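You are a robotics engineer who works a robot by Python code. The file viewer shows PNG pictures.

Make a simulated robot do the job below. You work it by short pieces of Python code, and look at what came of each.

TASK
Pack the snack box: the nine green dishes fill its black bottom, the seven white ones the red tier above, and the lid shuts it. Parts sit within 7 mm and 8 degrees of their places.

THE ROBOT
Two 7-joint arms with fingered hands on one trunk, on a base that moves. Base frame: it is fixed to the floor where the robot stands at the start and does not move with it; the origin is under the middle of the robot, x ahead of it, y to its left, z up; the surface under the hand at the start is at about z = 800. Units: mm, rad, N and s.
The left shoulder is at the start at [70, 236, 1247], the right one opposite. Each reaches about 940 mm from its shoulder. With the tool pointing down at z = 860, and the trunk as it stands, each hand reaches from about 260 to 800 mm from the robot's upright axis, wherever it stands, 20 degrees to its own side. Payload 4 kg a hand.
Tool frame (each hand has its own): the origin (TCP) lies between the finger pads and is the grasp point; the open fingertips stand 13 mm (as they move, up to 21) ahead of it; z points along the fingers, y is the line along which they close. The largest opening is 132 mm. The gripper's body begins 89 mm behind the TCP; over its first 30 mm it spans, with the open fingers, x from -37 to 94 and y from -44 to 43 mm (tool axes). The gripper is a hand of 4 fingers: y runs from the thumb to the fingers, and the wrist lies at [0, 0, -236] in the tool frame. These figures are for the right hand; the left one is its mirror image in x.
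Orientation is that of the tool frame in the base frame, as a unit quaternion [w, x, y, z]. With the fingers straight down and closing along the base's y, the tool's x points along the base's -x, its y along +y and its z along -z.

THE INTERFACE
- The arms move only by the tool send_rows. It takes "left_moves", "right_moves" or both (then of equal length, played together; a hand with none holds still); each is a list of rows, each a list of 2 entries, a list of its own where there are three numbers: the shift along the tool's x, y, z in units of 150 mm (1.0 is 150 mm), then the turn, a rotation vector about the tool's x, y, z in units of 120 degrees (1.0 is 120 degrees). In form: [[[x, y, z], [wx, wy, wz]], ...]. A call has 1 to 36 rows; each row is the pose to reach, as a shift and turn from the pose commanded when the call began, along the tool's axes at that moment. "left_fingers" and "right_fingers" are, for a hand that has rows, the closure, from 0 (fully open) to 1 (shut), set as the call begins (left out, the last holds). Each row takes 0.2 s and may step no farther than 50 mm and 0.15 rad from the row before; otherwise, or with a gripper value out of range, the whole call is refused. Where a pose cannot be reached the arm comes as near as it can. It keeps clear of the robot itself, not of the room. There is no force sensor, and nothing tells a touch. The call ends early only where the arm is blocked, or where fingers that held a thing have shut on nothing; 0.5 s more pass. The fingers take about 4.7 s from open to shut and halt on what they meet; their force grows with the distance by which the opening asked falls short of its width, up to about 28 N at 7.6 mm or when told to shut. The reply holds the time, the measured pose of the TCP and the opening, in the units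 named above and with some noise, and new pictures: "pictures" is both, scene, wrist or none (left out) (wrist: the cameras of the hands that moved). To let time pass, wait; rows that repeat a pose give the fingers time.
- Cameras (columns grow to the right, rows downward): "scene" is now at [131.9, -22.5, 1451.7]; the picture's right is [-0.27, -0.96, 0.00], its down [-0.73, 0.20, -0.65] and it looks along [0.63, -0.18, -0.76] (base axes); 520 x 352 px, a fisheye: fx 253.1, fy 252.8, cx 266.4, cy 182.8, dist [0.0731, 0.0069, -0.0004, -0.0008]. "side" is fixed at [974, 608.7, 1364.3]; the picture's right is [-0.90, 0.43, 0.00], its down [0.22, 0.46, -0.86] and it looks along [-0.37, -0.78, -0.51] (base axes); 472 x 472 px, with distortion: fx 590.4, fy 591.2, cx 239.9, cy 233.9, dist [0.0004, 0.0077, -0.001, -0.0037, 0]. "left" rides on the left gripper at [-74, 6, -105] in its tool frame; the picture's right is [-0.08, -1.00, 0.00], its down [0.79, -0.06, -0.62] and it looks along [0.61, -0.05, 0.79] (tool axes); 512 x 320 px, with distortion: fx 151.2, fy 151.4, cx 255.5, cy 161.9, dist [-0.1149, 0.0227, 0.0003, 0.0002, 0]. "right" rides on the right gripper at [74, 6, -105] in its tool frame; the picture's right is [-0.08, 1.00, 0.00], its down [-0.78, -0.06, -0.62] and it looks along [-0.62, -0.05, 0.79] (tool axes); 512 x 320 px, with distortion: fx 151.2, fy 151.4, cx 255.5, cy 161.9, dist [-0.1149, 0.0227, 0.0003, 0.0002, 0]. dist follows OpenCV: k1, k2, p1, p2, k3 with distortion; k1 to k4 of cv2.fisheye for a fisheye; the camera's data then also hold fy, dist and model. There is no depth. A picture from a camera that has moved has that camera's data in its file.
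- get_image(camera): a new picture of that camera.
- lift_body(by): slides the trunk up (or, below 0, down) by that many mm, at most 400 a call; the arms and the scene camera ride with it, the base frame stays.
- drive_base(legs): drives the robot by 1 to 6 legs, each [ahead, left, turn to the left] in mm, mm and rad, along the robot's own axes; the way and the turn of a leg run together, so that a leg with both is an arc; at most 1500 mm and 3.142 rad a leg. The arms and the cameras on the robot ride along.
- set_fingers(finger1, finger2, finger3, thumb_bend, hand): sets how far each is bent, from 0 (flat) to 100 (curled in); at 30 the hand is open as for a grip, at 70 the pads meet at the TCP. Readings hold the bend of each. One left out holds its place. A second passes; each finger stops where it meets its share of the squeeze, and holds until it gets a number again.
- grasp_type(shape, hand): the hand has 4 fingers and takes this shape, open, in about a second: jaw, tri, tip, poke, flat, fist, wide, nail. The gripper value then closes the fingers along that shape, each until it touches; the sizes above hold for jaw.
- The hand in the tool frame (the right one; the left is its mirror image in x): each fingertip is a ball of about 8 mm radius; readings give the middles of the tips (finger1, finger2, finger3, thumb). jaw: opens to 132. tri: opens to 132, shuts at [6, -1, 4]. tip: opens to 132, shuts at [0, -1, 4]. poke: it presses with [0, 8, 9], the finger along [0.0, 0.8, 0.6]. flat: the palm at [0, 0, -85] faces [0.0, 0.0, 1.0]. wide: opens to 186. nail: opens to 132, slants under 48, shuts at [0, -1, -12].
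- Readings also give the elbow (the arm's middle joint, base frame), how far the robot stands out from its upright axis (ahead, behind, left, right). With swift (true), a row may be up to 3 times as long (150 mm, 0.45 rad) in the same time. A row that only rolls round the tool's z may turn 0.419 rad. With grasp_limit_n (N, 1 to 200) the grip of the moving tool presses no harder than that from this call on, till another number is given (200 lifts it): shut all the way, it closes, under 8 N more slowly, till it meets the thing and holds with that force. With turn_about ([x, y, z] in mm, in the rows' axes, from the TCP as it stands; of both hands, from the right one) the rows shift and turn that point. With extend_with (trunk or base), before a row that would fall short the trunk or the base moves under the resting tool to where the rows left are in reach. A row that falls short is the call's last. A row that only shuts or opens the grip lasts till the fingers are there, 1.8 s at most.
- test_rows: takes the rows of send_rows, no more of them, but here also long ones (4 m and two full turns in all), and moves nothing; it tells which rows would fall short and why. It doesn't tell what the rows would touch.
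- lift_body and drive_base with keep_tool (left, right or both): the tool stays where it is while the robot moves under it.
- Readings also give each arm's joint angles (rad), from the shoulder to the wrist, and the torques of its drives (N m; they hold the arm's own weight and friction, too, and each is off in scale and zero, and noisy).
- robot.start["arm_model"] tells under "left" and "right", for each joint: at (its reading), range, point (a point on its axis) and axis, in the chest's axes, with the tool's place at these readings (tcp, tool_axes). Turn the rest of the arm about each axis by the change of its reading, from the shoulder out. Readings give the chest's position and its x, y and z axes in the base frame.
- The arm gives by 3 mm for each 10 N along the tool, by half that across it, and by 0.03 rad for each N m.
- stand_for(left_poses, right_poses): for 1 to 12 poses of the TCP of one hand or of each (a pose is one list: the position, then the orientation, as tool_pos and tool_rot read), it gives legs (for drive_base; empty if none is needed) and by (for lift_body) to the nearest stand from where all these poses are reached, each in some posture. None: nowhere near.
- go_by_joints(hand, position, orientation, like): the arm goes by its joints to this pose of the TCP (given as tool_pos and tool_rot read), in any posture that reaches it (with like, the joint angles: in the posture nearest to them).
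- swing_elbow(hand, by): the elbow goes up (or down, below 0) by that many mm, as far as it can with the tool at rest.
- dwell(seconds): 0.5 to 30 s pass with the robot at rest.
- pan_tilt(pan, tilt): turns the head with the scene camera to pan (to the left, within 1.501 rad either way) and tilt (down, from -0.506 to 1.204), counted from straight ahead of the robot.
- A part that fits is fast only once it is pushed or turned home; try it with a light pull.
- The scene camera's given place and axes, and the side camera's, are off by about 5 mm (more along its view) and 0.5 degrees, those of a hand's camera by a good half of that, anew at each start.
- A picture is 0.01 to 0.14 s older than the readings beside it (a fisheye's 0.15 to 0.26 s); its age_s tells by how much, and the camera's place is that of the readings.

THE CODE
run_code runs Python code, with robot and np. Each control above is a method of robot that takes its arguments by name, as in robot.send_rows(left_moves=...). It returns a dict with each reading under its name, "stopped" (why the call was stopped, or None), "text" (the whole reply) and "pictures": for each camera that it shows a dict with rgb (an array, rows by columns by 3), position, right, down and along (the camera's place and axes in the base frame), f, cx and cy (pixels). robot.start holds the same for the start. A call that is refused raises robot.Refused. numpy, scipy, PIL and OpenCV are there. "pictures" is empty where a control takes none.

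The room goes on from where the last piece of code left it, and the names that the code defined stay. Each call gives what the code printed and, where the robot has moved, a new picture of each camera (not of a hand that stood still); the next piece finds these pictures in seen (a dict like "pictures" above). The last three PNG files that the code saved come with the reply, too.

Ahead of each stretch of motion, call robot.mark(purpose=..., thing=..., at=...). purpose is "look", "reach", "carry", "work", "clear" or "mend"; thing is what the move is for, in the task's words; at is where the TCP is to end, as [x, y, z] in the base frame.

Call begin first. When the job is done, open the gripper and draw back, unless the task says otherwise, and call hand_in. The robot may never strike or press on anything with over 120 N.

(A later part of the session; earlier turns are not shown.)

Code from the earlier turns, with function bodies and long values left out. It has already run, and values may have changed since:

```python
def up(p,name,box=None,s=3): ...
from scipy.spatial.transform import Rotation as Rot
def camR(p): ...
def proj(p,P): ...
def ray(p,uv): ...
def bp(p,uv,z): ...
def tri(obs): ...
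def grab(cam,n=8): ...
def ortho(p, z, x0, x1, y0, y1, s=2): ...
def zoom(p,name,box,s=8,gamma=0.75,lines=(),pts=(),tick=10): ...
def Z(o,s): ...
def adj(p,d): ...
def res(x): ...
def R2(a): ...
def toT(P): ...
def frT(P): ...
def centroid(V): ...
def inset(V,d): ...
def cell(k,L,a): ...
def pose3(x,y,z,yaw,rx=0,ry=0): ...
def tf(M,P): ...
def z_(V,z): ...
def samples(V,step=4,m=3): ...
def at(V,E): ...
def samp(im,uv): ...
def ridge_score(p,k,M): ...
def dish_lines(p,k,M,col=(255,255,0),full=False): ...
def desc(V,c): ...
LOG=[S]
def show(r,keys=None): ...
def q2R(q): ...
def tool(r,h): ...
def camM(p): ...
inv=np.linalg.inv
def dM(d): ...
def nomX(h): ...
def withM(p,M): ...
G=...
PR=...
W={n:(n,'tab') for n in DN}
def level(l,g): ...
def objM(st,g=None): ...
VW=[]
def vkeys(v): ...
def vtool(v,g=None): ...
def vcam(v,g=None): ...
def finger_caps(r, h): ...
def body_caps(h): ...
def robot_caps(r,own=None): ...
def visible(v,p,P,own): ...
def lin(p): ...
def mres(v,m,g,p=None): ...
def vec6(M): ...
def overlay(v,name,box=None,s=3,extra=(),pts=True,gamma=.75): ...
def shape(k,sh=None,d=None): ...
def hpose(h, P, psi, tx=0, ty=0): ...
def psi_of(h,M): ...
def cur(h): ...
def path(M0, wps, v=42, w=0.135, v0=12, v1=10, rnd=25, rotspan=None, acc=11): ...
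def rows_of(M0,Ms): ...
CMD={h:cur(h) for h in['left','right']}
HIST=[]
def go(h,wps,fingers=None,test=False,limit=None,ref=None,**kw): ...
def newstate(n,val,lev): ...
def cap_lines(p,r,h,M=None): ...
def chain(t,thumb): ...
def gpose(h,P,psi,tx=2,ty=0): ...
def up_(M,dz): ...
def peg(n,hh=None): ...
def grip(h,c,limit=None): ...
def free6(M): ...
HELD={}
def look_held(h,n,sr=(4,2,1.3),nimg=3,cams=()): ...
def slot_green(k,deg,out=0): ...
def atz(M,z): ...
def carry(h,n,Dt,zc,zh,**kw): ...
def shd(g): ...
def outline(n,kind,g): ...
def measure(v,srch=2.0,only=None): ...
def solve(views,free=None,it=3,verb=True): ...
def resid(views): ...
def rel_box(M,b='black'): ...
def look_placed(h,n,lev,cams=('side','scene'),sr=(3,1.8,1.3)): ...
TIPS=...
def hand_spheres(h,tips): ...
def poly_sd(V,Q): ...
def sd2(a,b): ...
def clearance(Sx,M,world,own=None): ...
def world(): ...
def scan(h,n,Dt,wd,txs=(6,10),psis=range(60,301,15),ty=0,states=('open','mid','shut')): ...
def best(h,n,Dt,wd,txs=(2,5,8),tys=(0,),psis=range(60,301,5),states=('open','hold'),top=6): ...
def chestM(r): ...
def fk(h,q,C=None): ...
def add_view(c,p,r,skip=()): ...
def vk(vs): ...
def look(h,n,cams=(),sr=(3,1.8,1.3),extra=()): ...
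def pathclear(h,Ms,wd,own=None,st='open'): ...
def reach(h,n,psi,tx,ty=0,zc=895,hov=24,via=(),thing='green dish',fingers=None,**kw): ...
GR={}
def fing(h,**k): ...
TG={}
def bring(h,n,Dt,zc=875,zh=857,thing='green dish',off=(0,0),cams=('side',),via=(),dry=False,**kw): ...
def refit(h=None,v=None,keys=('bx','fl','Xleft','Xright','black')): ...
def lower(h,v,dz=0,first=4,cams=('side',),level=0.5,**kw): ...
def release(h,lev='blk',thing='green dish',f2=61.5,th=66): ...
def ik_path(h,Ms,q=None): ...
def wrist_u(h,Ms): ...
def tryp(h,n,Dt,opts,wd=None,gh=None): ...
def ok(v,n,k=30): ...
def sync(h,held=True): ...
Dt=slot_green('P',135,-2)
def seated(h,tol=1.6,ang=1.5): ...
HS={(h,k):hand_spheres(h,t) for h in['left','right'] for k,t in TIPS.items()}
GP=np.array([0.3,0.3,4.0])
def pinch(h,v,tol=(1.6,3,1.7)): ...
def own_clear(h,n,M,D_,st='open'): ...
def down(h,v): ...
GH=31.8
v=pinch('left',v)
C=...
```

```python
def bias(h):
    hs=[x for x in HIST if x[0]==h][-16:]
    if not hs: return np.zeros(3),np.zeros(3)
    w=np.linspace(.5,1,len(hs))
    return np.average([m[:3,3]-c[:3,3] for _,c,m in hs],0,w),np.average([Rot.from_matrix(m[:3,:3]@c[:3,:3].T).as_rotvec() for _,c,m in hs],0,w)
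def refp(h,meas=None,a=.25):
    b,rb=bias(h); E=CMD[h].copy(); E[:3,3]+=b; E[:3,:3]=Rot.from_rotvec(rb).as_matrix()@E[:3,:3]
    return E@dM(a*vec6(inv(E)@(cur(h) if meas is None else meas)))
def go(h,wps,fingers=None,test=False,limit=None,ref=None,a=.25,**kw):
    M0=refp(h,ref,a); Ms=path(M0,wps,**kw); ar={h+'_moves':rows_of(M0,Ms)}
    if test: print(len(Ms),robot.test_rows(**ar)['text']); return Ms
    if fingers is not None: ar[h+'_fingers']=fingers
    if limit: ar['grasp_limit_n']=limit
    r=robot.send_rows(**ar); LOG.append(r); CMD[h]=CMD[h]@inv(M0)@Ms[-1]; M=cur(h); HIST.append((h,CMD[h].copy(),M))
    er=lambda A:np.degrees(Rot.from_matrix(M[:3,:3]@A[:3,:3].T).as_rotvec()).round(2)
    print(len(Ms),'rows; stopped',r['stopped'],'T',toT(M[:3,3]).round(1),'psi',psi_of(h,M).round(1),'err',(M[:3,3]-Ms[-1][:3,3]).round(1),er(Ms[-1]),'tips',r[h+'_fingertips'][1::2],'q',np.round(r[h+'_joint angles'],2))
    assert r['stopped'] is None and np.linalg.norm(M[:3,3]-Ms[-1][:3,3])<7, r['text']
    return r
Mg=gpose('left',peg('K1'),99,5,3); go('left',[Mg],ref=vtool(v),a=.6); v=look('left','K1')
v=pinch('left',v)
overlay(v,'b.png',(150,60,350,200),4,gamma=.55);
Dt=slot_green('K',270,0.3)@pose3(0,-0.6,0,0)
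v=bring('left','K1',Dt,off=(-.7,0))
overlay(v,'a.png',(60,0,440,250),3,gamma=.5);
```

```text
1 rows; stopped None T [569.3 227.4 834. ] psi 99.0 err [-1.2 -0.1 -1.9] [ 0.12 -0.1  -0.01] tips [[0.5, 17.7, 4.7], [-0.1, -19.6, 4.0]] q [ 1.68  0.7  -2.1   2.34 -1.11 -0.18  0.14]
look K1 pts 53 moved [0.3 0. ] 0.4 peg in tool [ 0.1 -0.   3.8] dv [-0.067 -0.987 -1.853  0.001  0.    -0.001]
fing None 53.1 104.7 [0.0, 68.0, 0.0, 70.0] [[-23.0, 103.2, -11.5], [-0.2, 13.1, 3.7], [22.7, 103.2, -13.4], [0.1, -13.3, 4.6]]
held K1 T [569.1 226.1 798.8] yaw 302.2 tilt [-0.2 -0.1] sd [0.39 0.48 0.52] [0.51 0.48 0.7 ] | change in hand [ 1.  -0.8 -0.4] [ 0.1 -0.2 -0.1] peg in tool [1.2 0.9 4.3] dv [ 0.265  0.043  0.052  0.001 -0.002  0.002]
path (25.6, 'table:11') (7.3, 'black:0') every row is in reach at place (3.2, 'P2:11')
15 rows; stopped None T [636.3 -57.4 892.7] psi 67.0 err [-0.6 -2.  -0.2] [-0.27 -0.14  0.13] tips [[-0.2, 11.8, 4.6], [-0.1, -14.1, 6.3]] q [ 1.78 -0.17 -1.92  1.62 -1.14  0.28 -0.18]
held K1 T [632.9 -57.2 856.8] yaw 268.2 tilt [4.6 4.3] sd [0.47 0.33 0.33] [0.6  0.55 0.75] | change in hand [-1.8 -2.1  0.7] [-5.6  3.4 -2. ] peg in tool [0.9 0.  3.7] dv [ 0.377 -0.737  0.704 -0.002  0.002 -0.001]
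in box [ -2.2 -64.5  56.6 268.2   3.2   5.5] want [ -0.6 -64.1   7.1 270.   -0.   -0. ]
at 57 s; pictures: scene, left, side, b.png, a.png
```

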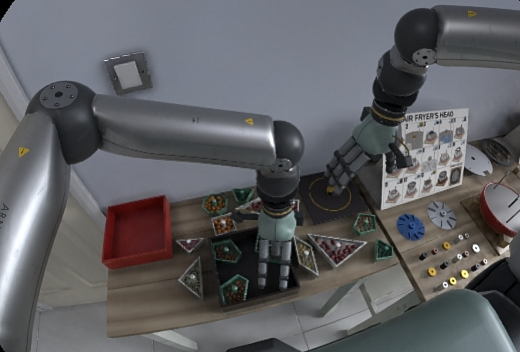

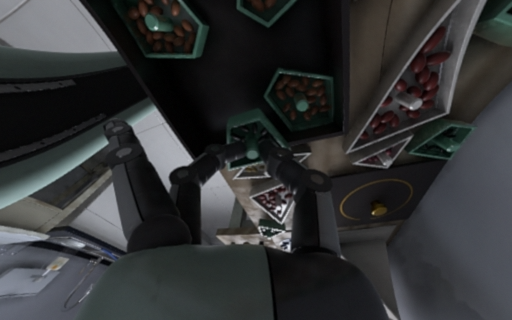

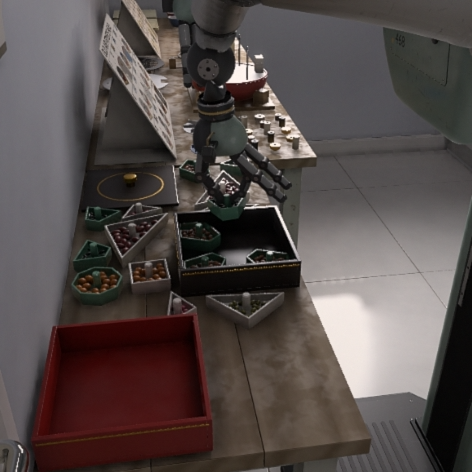

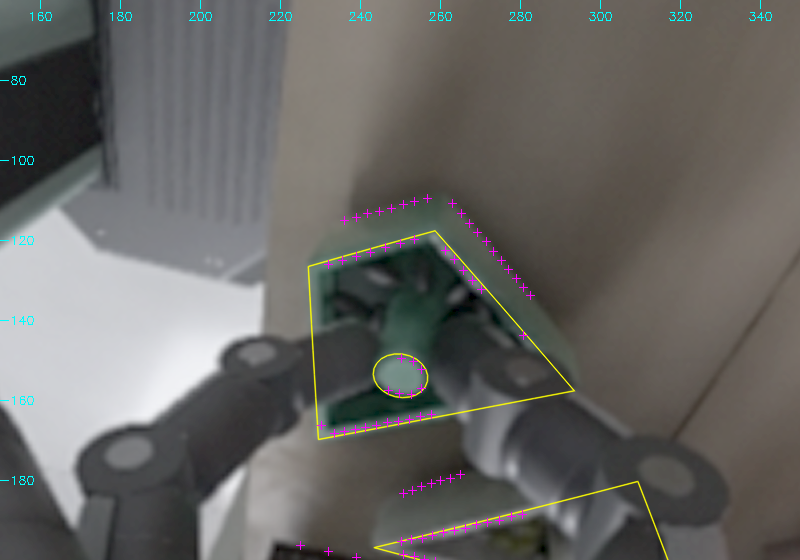

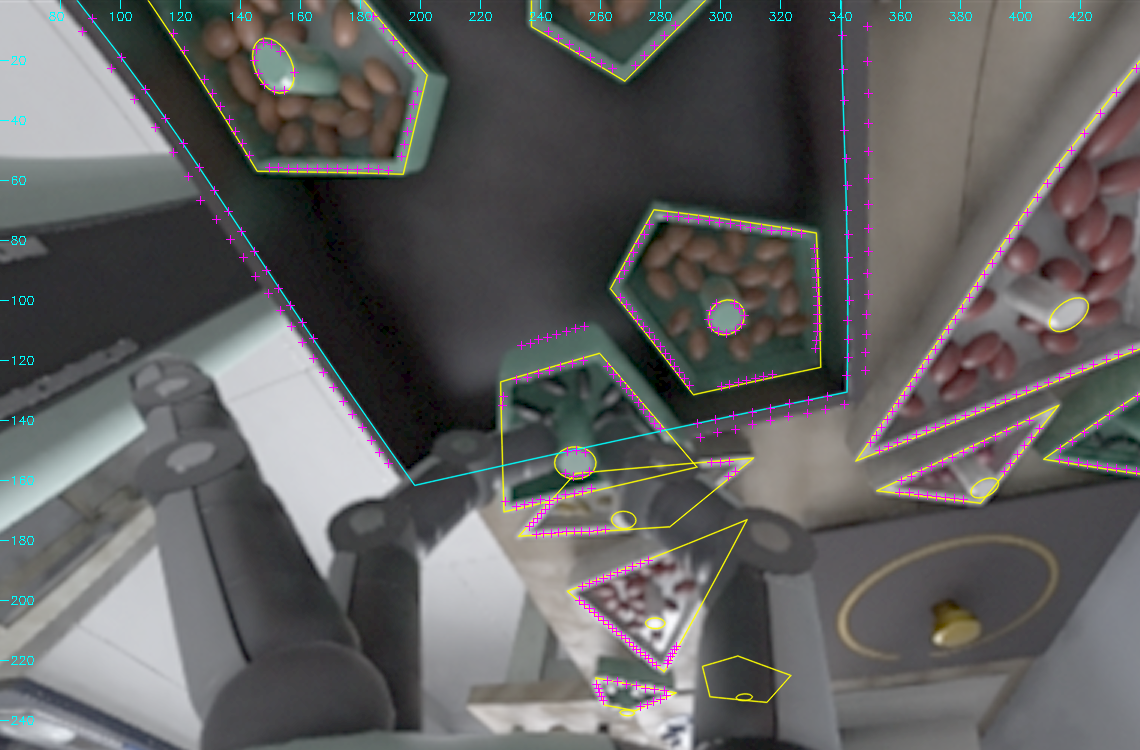

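```python
r=fing('left',thumb_bend=72); t=np.array(r['left_fingertips'])
pg=tf(HELD['left'],[0,0,GH]); Rm=dM(np.r_[0,0,0,np.radians(6),0,0]); Hn=Rm@HELD['left']; Hn[:3,3]+=np.array([pg[0],(t[1,1]+t[3,1])/2+.8,pg[2]-.5])-tf(Hn,[0,0,GH]); HELD['left']=Hn; sync('left')
v=look_held('left','K1',cams=('side','scene'),sr=(4,3,2,1.3)); print(rel_box(objM(W['K1'])),'peg axis in tool',np.degrees(HELD['left'][:2,2]))
overlay(v,'a.png',(160,60,360,220),5,gamma=.5);
```

```text
fing None 58.0 96.4 [0.0, 62.0, 0.0, 74.0] [[-23.1, 104.6, -13.9], [-0.6, 21.1, 5.2], [22.3, 103.3, -13.3], [0.8, -2.9, 0.2]]
held K1 T [626.7 -53.9 857.7] yaw 261.2 tilt [-0.2 -3.4] sd [1.32 0.94 0.6 ] [1.37 1.39 1.84] | change in hand [-0.2 -0.5 -0.2] [ 3.2  0.3 -7.3] peg in tool [ 1.6 12.1  3.7] dv [-0.212 -0.737  0.786 -0.002  0.002 -0.002]
[ -8.5 -61.2  57.5 261.2   0.8  -3.3] peg axis in tool [4.928 7.525]
at 58 s; pictures: scene, left, side, a.png
```

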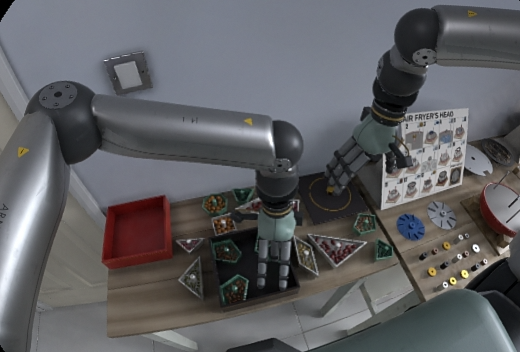

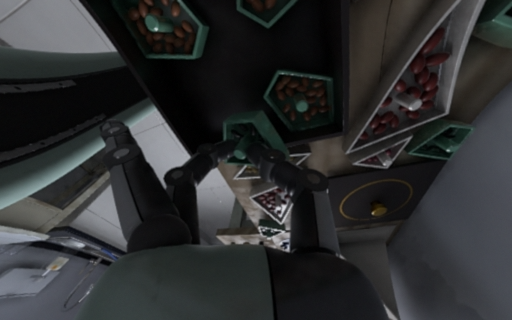

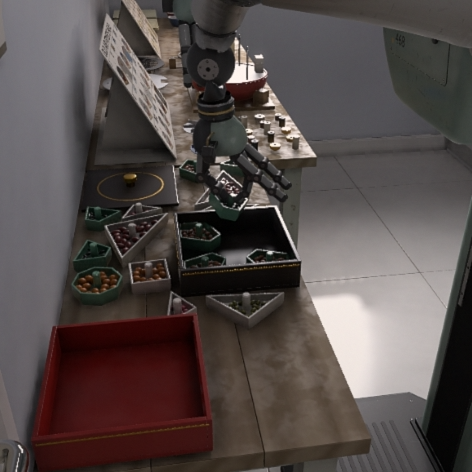

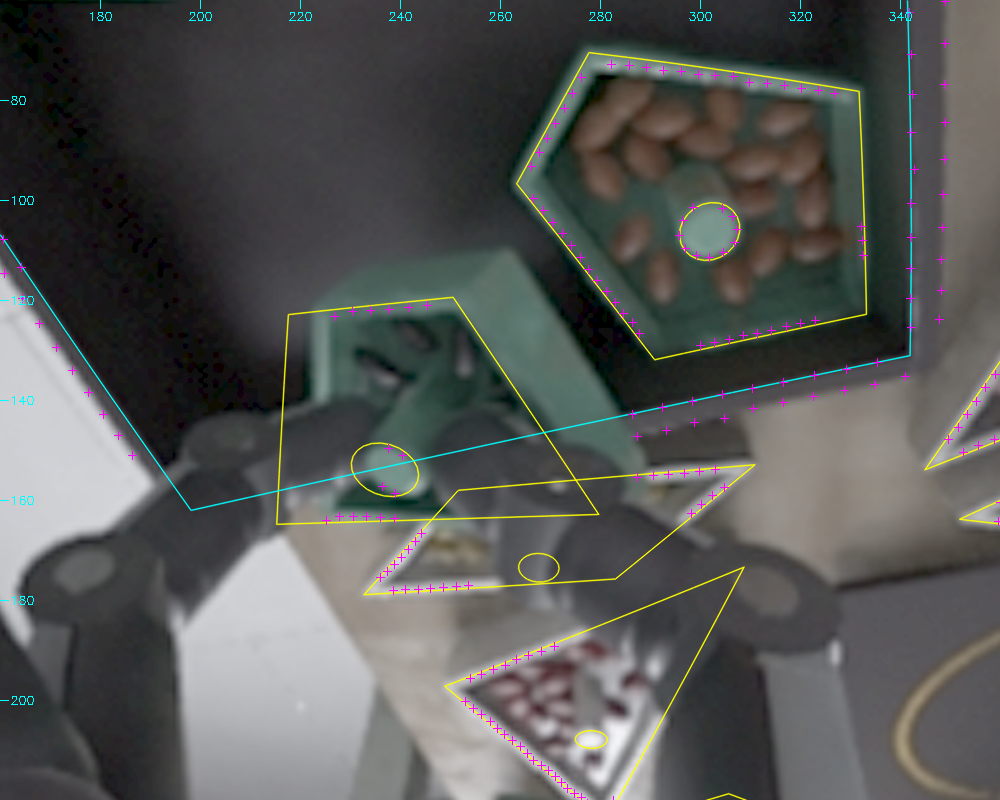

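```python
def multi(h,n,vs,tilts=(0,-8,8,16)):
    k=W[n][0]; v=vs[0]; M=vtool(v); H0_=HELD[h].copy(); pg=tf(H0_,[0,0,GH]); t=np.array(v['r'][h+'_fingertips']); out=[]
    for a in tilts:
        Hn=dM(np.r_[0,0,0,np.radians(a),0,0])@H0_; Hn[:3,3]+=np.array([pg[0],(t[1,1]+t[3,1])/2+.9,pg[2]])-tf(Hn,[0,0,GH])
        G[k]=free6(M@Hn); PR[k]=(G[k].copy(),np.array([3,3,1.5,.06,.08,.08]))
        for s_ in (3,2,1.3):
            for b in vs: measure(b,s_,only=[n])
            sd=solve(vs,free=[k],it=3,verb=False)
        sc=sum((np.exp(-(mres(b,m,G)/m['w'])**2/2)*m['w']).sum() for b in vs for m in b['ms'] if m['n']==n); out.append((sc,a,G[k].copy(),PR[k]))
    sc,a,G[k],PR[k]=max(out,key=lambda o:o[0]); PR[k]=(G[k].copy(),PR[k][1])
    for b in vs: measure(b,1.3)
    sd=solve(vs,free=[k]+vk(vs),it=3,verb=False)
    new=inv(vtool(v))@objM(W[n]); d=vec6(inv(HELD[h])@new); HELD[h]=new
    print('held',n,'scores',[round(o[0]) for o in out],'sd',sd[k][:3].round(1),np.degrees(sd[k][3:]).round(1),'| turned in hand',np.degrees(d[3:]).round(1),'peg in tool',tf(new,[0,0,GH]).round(1),'axis',np.degrees(np.arcsin(new[:2,2])).round(1),'dv',G['v%d'%v['i']][:3].round(1))
def look_held(h,n,cams=(),tilts=(0,-7,7,14)):
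    k=newstate(n,free6(cur(h)@HELD[h]),'free')
    vs=[add_view(c,grab(c,3),LOG[-1]) for c in (h,)+tuple(cams)]
    for s_ in (3,1.5):
        for a in vs: measure(a,s_,only=[m for m in W if m!=n])
        solve(vs,free=vk(vs),it=3,verb=False)
    multi(h,n,vs,tilts); return vs[0]
HELD['left']=Hn; multi('left','K1',VW[-3:],tilts=(0,6,12,18,24)); print(rel_box(objM(W['K1'])))
overlay(v,'a.png',(160,60,360,220),5,gamma=.5); overlay(VW[-2],'b.png',(180,150,280,250),8,gamma=.6);
print(clearance(HS['left','open'],TG['left'][1]@inv(HELD['left']),world(),'K1'),own_clear('left','K1',vtool(v),objM(W['K1']),'hold'),own_clear('left','K1',vtool(v),objM(W['K1'])))
```

```text
held K1 scores [21, 19, 28, 27, 29] sd [0.3 0.3 0.5] [0.7 0.7 0.7] | turned in hand [17.4 -4.8 -2.5] peg in tool [ 1.  10.   2.9] axis [ 5.  22.6] dv [-0.2 -0.7  0.8]
[  1.3 -64.5  59.5 265.9  -4.8 -17.2]
(0.9, 'P2:11') (np.float64(2.7), 11) (np.float64(-1.7), 11)
at 58 s; pictures: a.png, b.png
```

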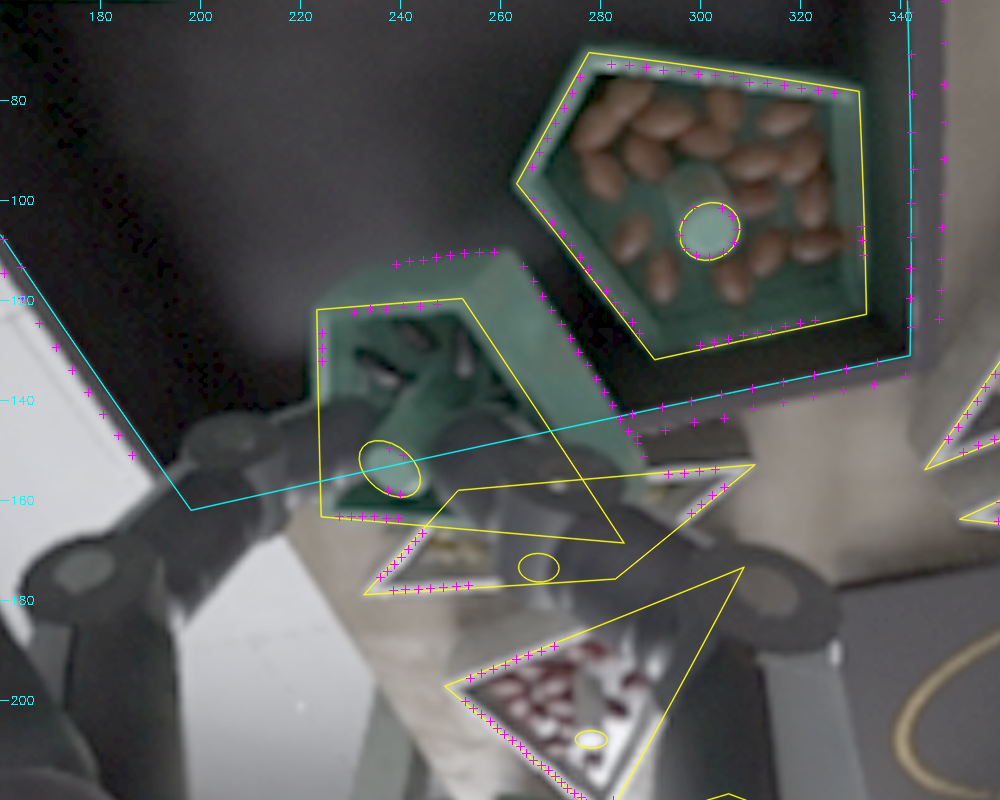

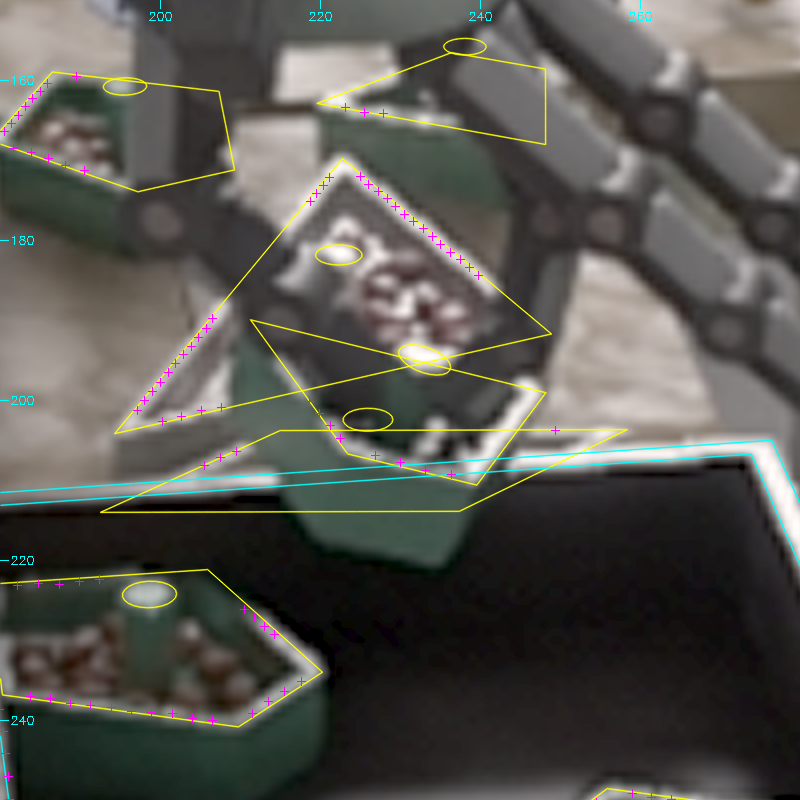

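```python
Dt=TG['left'][1]; Dh=Dt@pose3(-3,-1.5,0,0); Hi=inv(HELD['left'])
print(clearance(HS['left','hold'],Dt@Hi,world(),'K1'))
wp=[atz(Dh,856)@Hi,atz(Dh,836)@Hi]
go('left',wp,ref=vtool(v),test=True,v=16,w=.08,v0=6,v1=6,rnd=6)
go('left',wp,ref=vtool(v),v=16,w=.08,v0=6,v1=6,rnd=6)
v=look_held('left','K1',cams=('side','scene')); print(rel_box(objM(W['K1'])),rel_box(Dt))
overlay(v,'a.png',(160,60,360,220),5,gamma=.5); overlay(VW[-2],'b.png',(180,170,280,270),8,gamma=.6);
```

```text
(2.9, 'black:9')
8 every row is in reach
left fingertips at the last pose, as now bent (base frame): [[539.0, -167.0, 918.0], [581.0, -229.0, 869.0], [514.0, -205.0, 921.0], [601.0, -243.0, 866.0]]
8 rows; stopped None T [643.8 -55.9 867.2] psi 70.3 err [ 0.5 -0.   0.6] [-0.13  0.06 -0.17] tips [[-0.6, 21.1, 5.2], [-0.5, -2.3, 0.0]] q [ 1.68 -0.28 -2.03  1.22 -1.21  0.65 -0.4 ]
held K1 scores [31, 31, 31, 26] sd [0.4 0.3 0.4] [0.6 0.6 0.6] | turned in hand [ 2.9  0.2 -0.6] peg in tool [ 1.3 11.   2.9] axis [ 6.  25.2] dv [-0.8 -0.6  0.4]
[ -0.3 -60.3  36.3 269.2   0.1  -2.9] [ -0.6 -64.1   7.1 270.   -0.   -0. ]
at 60 s; pictures: scene, left, side, a.png, b.png
```

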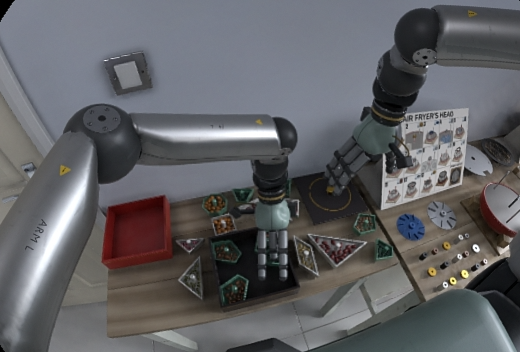

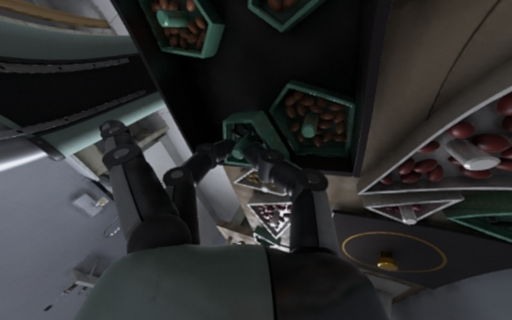

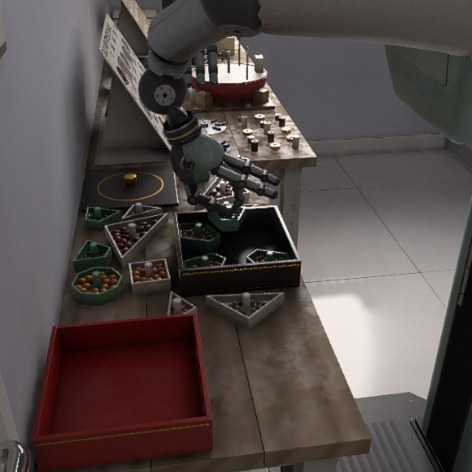

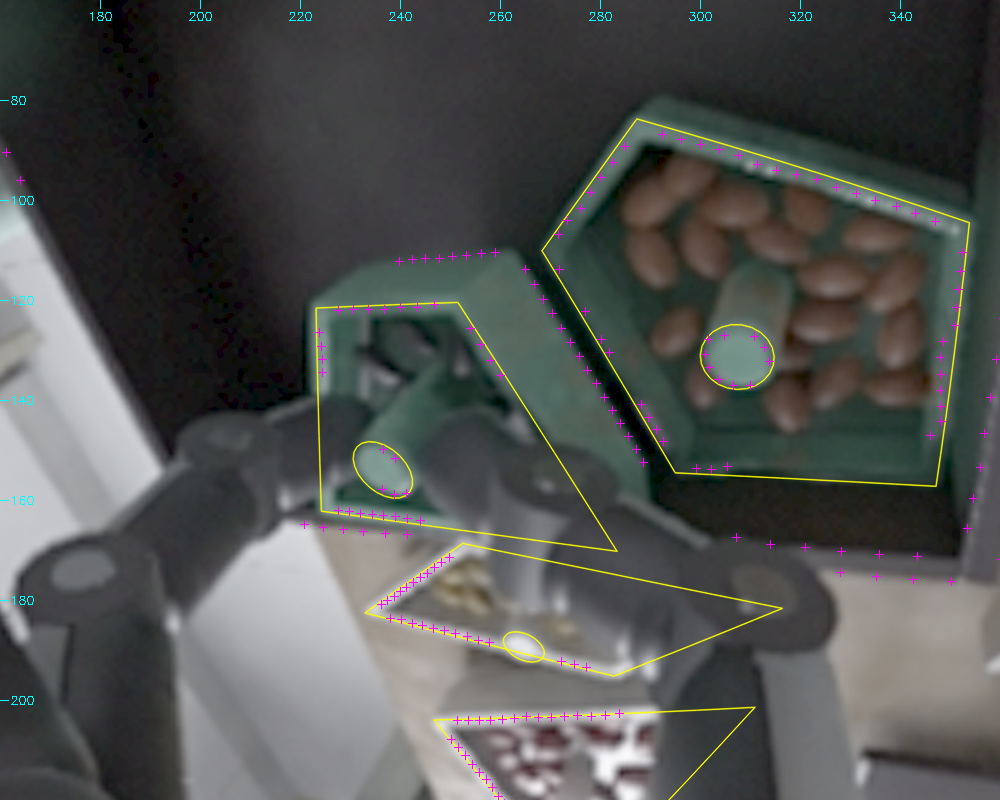

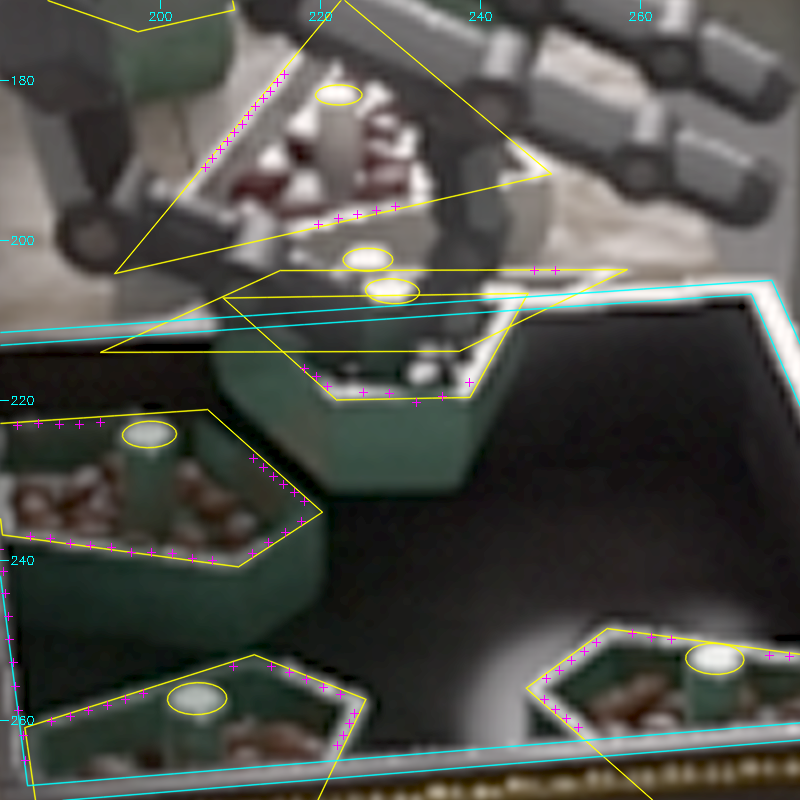

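```python
v=lower('left',v,dz=0.3,first=4,level=0.2)
print(clearance(HS['left','hold'],vtool(v),world(),'K1'),clearance(HS['left','open'],vtool(v),world(),'K1'))
overlay(v,'a.png',(160,60,360,220),4,gamma=.5);
```

```text
6 rows; stopped None T [646.  -58.4 838.3] psi 70.9 err [1.3 0.3 0.7] [ 0.26 -0.11 -0.25] tips [[0.3, 22.0, 6.1], [-0.5, -2.3, 0.0]] q [ 1.62 -0.31 -2.08  1.15 -1.18  0.65 -0.42]
held K1 scores [35, 35, 35, 27] sd [0.4 0.3 0.4] [0.7 0.5 0.6] | turned in hand [ 1.3 -1.3  0. ] peg in tool [ 0.4 11.2  1.8] axis [ 5.2 26.8] dv [0.2 0.5 0. ]
in box [  1.8 -63.2   9.3 269.7  -1.   -3.7] want [ -0.6 -64.1   7.1 270.   -0.   -0. ]
(3.7, 'black:9') (0.9, 'P2:11')
at 62 s; pictures: scene, left, side, a.png
```

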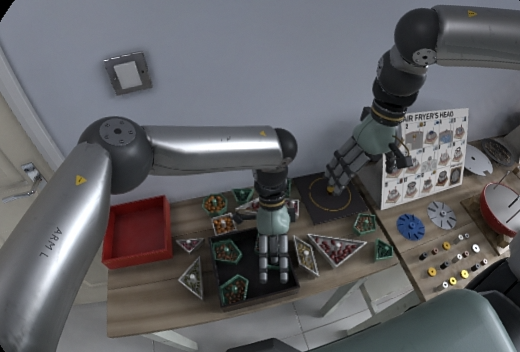

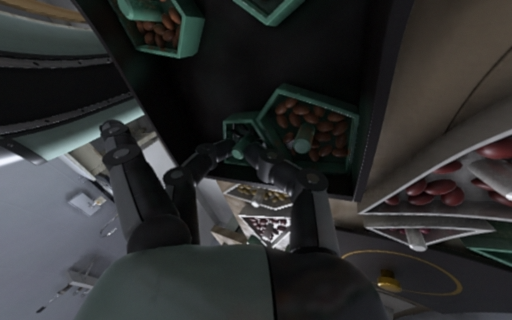

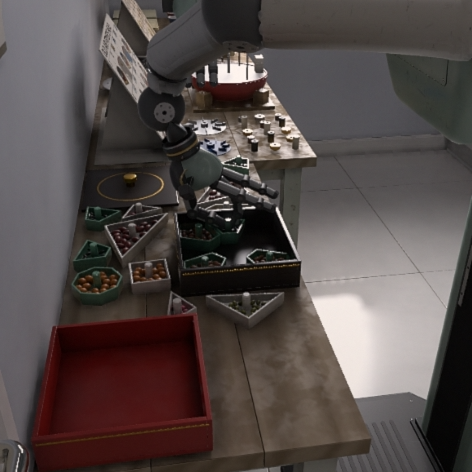

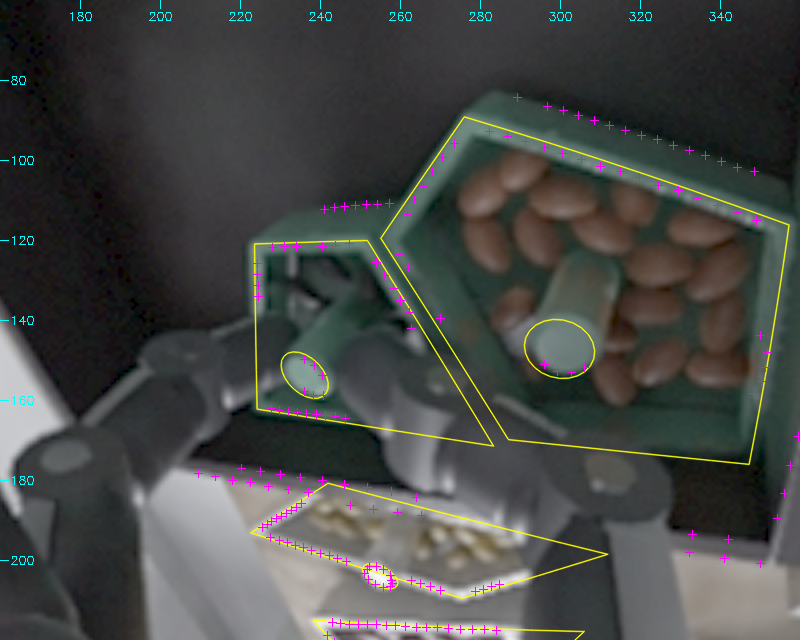

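```python
v=release('left',f2=56,th=71)
overlay(v,'a.png',(160,60,360,220),4,gamma=.5)
sync('left',False); print(clearance(HS['left','open'],vtool(v),world(),'K1'),own_clear('left','K1',vtool(v),objM(W['K1'])))
Q=tf(inv(objM(W['K1']))@vtool(v),np.array(LOG[-1]['left_fingertips'])[[1,3]]); print(Q,np.hypot(Q[:,0],Q[:,1]))
```

```text
fing None 63.6 99.8 [0.0, 56.0, 0.0, 72.0] [[-23.1, 104.6, -13.9], [-0.2, 30.0, 5.5], [22.3, 103.3, -13.3], [0.0, -7.7, 2.4]]
placed K1 [ -0.8 -59.3   7.1 271.7   0.    0. ] [0.151 0.135 0.01 ] dv [ 0.165 -0.667  0.35   0.001  0.     0.   ]
(1.2, 'P2:11') (np.float64(-0.2), 11)
[[ -3.253 -18.229  37.616]
 [  9.385  15.385  25.728]] [18.517 18.022]
at 64 s; pictures: scene, left, side, a.png
```

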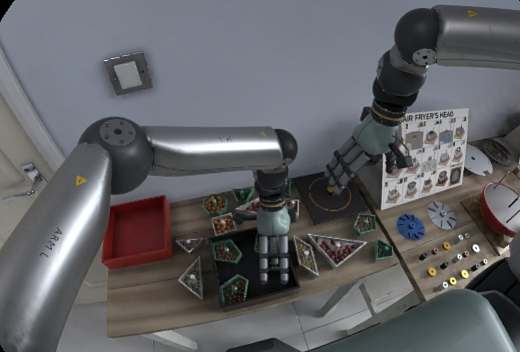

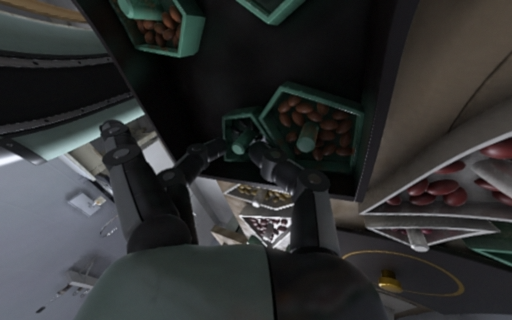

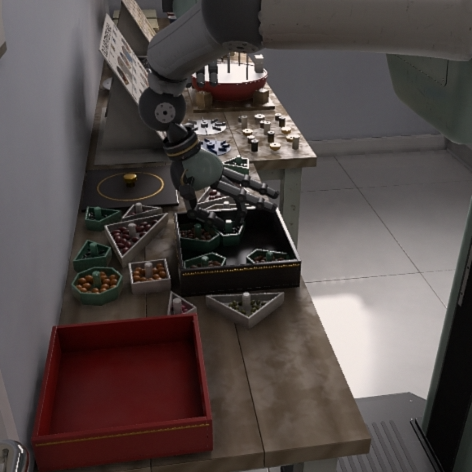

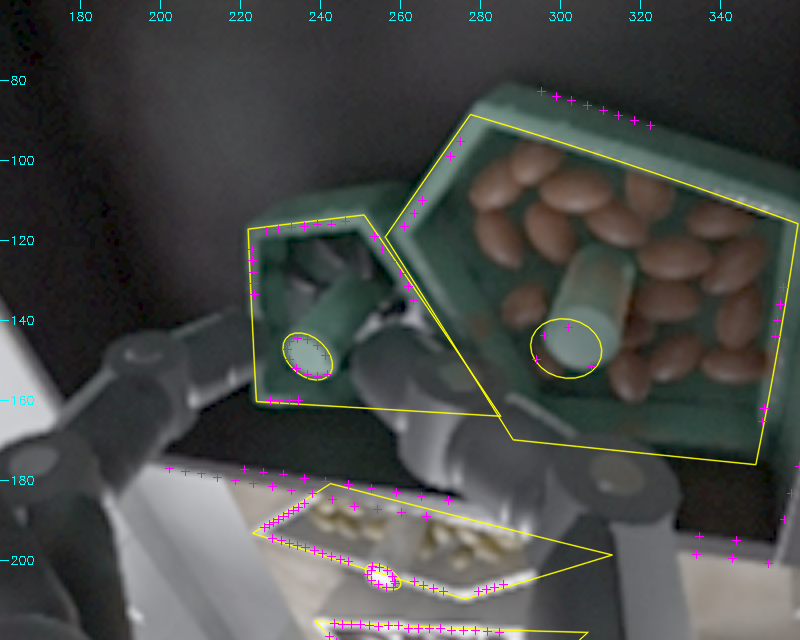

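```python
def remeasure(ns,vs,sr=(4,2.5,1.3)):
    ks=[]
    for n in ns:
        ks.append(newstate(n,G[W[n][0]].copy(),W[n][1])); PR[ks[-1]]=(G[ks[-1]].copy(),np.array([1.5,1.5,.03]))
        for a in vs: a['W'][n]=W[n]
    for s_ in sr:
        for a in vs: measure(a,s_)
        sd=solve(vs,free=ks+vk(vs),it=3,verb=False)
    for n,k in zip(ns,ks): print(' ',n,rel_box(objM(W[n]),'red' if W[n][1]=='red' else 'black')[[0,1,3]],'moved',(G[k]-PR[k][0])[:2].round(1),sd[k].round(2) if k in sd else None)
remeasure(['K1','P2'],VW[-3:])
TIPS['mid']=[[23,94,-4.5],[0,13,5.3],[-23,94,-4.5],[0,-13,3.4]]
HS={(h,k):hand_spheres(h,t) for h in['left','right'] for k,t in TIPS.items()}
wd=world(); Dt=slot_green('K',270,0.5)
for ps in (50,55,60,65,70):
    for tx in (6,8,10):
        M=gpose('left',tf(Dt,[0,0,32]),ps,tx,3); print(ps,tx,[clearance(HS['left',k],M,wd,'K1') for k in('open','mid','shut')],own_clear('left','K1',M,Dt))
```

```text
K1 [ -0.7 -59.4 271.6] moved [ 0.1 -0. ] [0.15 0.14 0.01]
  P2 [ 55.3 -54.3 314.7] moved [2.3 0.4] [0.11 0.13 0.01]
50 6 [(-0.7, 'black:10'), (2.1, 'black:10'), (2.5, 'black:10')] (np.float64(2.8), 5)
50 8 [(-1.5, 'black:10'), (1.2, 'black:10'), (1.7, 'black:10')] (np.float64(3.4), 5)
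50 10 [(-2.3, 'black:10'), (0.4, 'black:10'), (0.8, 'black:10')] (np.float64(3.4), 11)
55 6 [(1.2, 'black:10'), (1.2, 'black:2'), (0.8, 'black:2')] (np.float64(2.7), 5)
55 8 [(0.5, 'black:10'), (2.9, 'black:10'), (2.4, 'black:2')] (np.float64(3.3), 5)
55 10 [(-0.3, 'black:10'), (2.2, 'black:10'), (2.6, 'black:10')] (np.float64(3.4), 11)
60 6 [(3.2, 'black:10'), (0.9, 'black:2'), (-1.4, 'black:2')] (np.float64(2.6), 5)
60 8 [(2.7, 'black:10'), (4.1, 'black:2'), (0.5, 'black:2')] (np.float64(2.6), 11)
60 10 [(1.9, 'black:10'), (4.1, 'black:10'), (3.0, 'black:2')] (np.float64(2.2), 11)
65 6 [(5.5, 'black:10'), (0.9, 'black:2'), (-2.9, 'black:2')] (np.float64(2.0), 11)
65 8 [(5.0, 'black:10'), (4.1, 'black:2'), (-0.7, 'black:2')] (np.float64(1.6), 11)
65 10 [(4.3, 'black:10'), (6.3, 'black:10'), (2.0, 'black:2')] (np.float64(1.3), 11)
70 6 [(6.0, 'P2:11'), (0.9, 'black:2'), (-3.8, 'black:2')] (np.float64(1.2), 11)
70 8 [(5.8, 'P2:11'), (4.1, 'black:2'), (-1.3, 'black:2')] (np.float64(0.8), 11)
70 10 [(5.5, 'P2:11'), (7.3, 'black:2'), (1.5, 'black:2')] (np.float64(0.4), 11)
at 64 s; pictures: none, as the robot has not moved
```

```python
GH=31.8; GR['left']=('K1',65.5,9,3); Mg=gpose('left',peg('K1'),65.5,9,3)
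robot.mark(purpose='mend',thing='green dish',at=Mg[:3,3].round().tolist())
go('left',[up_(cur('left'),22)],v=20,v0=8,v1=12)
go('left',[up_(Mg,19)],fingers=0.845,w=.09,v=20)
v=look('left','K1'); sync('left',False); ok(v,'K1',20)
v=down('left',v)
overlay(v,'a.png',(160,60,360,220),4,gamma=.5);
```

```text
3 rows; stopped None T [643.  -59.4 860.4] psi 70.9 err [-1.2 -0.7 -0.4] [-0.  0.  0.] tips [[-0.3, 31.6, 5.4], [0.2, -7.9, 2.7]] q [ 1.66 -0.29 -2.04  1.19 -1.21  0.66 -0.4 ]
5 rows; stopped None T [635.4 -53.1 861.4] psi 65.5 err [-0.4 -1.  -0.6] [-0.19 -0.09 -0.02] tips [[0.5, 17.1, 4.9], [0.1, -18.3, 3.4]] q [ 1.73 -0.2  -1.98  1.53 -1.12  0.33 -0.26]
look K1 pts 48 moved [0.1 0.1] 0.2 peg in tool [-1.6 -2.2 22. ] dv [-0.292  0.039  0.128 -0.001  0.001  0.001]
clear (5.5, 'P2:11') own rim (np.float64(1.8), 11)
4 rows; stopped None T [635.4 -52.7 844.3] psi 65.5 err [-0.4 -0.8  0.8] [-0.08 -0.04 -0.02] tips [[0.3, 17.7, 4.5], [-0.8, -20.3, 3.1]] q [ 1.7  -0.21 -2.01  1.51 -1.1   0.31 -0.26]
look K1 pts 49 moved [ 0.1 -0.2] -0.1 peg in tool [0.  0.  5.4] dv [-0.555  0.128 -0.121  0.     0.001  0.   ]
at 68 s; pictures: scene, left, side, a.png
```

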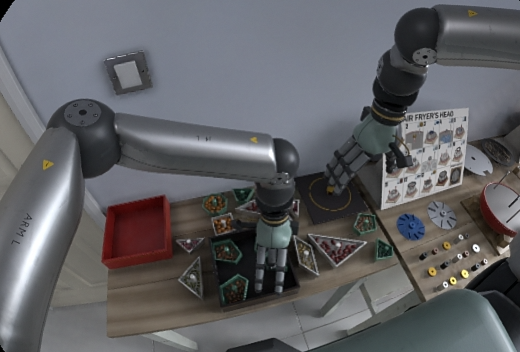

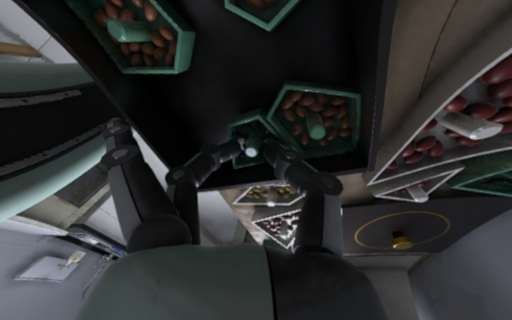

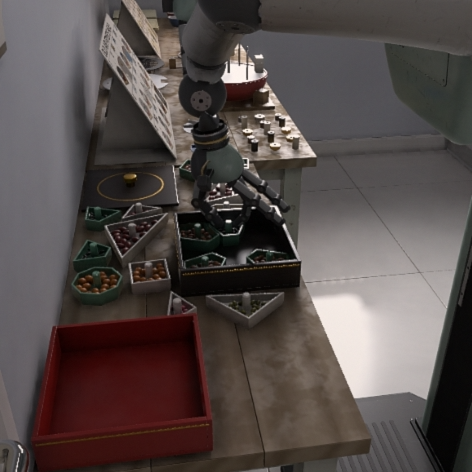

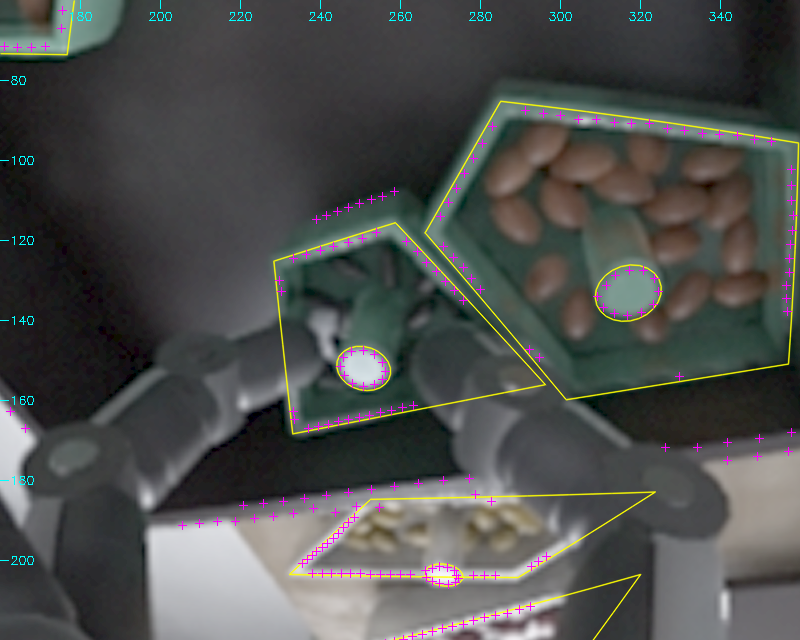

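```python
HELD['left']=inv(vtool(v))@objM(W['K1'])
grip('left',1.0,6); v=look_held('left','K1',tilts=(0,)); print(rel_box(objM(W['K1'])))
Dt=slot_green('K',270,0.6); TG['left']=('K1',Dt)
go('left',[up_(Dt,0.3)@inv(HELD['left'])],ref=vtool(v),a=.4,v=4,v0=4,v1=4)
v=look_held('left','K1',cams=('side',)); print(rel_box(objM(W['K1'])),LOG[-1]['left_fingertips'])
overlay(v,'a.png',(160,60,360,220),4,gamma=.5);
```

```text
grip None 69.1 9.0 [[-23.3, 92.7, -4.4], [0.2, 12.6, 5.5], [23.5, 91.9, -4.0], [-0.7, -12.6, 3.0]] [635.5 -52.5 844.3]
held K1 scores [30] sd [0.7 0.3 0.6] [0.5 0.7 1. ] | turned in hand [-0.4 -0.6 -0.7] peg in tool [ 0.7 -0.   6.2] axis [2.3 8.8] dv [-0.6  0.4  0.5]
[ -1.4 -60.    5.9 271.   -0.7   0.3]
2 rows; stopped None T [633.9 -55.6 845.7] psi 64.7 err [-2.2  1.7  0.2] [0.39 0.2  0.06] tips [[0.2, 12.6, 5.5], [-0.7, -12.6, 3.0]] q [ 1.7  -0.24 -2.01  1.48 -1.11  0.33 -0.28]
held K1 scores [40, 40, 40, 39] sd [0.5 0.3 0.4] [0.6 0.5 0.8] | turned in hand [ 1.2  0.6 -0.5] peg in tool [ 0.1 -0.1  4.7] axis [3.3 9.6] dv [-1.  -1.5  0.1]
[  0.2 -62.2   8.7 269.7   0.8  -0.9] [[-23.8, 80.8, 1.8], [0.2, 12.6, 5.5], [23.6, 77.7, 4.4], [-0.7, -12.6, 3.0]]
at 70 s; pictures: scene, left, side, a.png
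```

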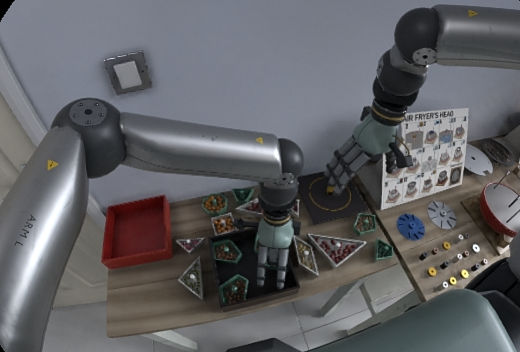

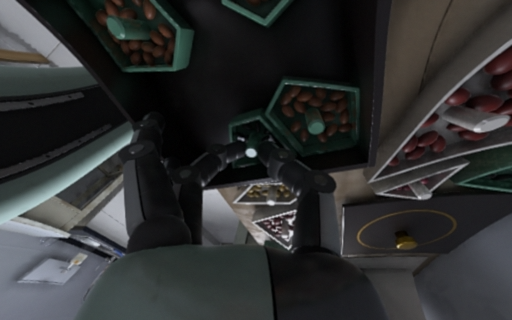

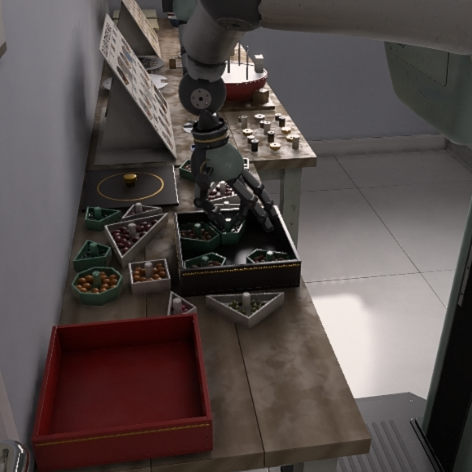

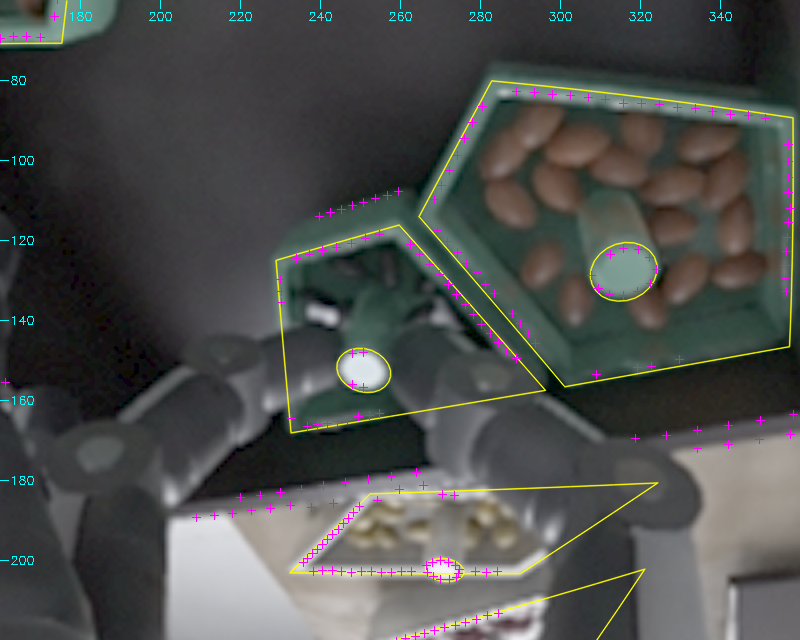

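```python
go('left',[up_(Dt,0.4)@inv(HELD['left'])],ref=vtool(v),a=.75,v=4,v0=3,v1=3)
v=look_held('left','K1',cams=('side',),tilts=(0,)); print(rel_box(objM(W['K1'])),LOG[-1]['left_fingertips'])
seated('left',1.3)
def release(h,lev='blk',thing='green dish',c=0.845):
    robot.mark(purpose='clear',thing=thing,at=up_(cur(h),50)[:3,3].round().tolist())
    grip(h,c); sync(h,False); return look_placed(h,TG[h][0],lev)
v=release('left')
overlay(v,'a.png',(160,60,360,220),4,gamma=.5);
```

```text
1 rows; stopped None T [637.1 -57.1 843.9] psi 64.6 err [ 1.1 -0.4 -0.3] [-0.04 -0.21 -0.28] tips [[0.2, 12.6, 5.5], [-0.7, -12.6, 3.0]] q [ 1.7  -0.23 -2.01  1.48 -1.1   0.34 -0.29]
held K1 scores [37] sd [0.6 0.3 0.4] [0.7 0.6 1. ] | turned in hand [ 0.4 -0.  -0.1] peg in tool [ 0.1 -0.   4.8] axis [ 3.5 10. ] dv [0.2 0.8 0. ]
[  0.6 -64.2   7.3 269.6  -0.   -0.6] [[-22.7, 79.0, 4.1], [0.2, 12.6, 5.5], [23.6, 77.7, 4.4], [-0.7, -12.6, 3.0]]
off [-0.2  0.6  0.2] [-0.4  0.6 -0. ]
grip None 72.2 19.4 [[-23.0, 97.9, -8.8], [-0.5, 18.0, 4.8], [23.5, 95.4, -5.7], [-0.1, -19.4, 3.9]] [636.9 -57.4 844.3]
placed K1 [  0.1 -64.2   7.1 269.6  -0.   -0. ] [0.133 0.132 0.008] dv [-0.01   0.753 -0.163  0.001  0.001  0.002]
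at 72 s; pictures: scene, left, side, a.png
```

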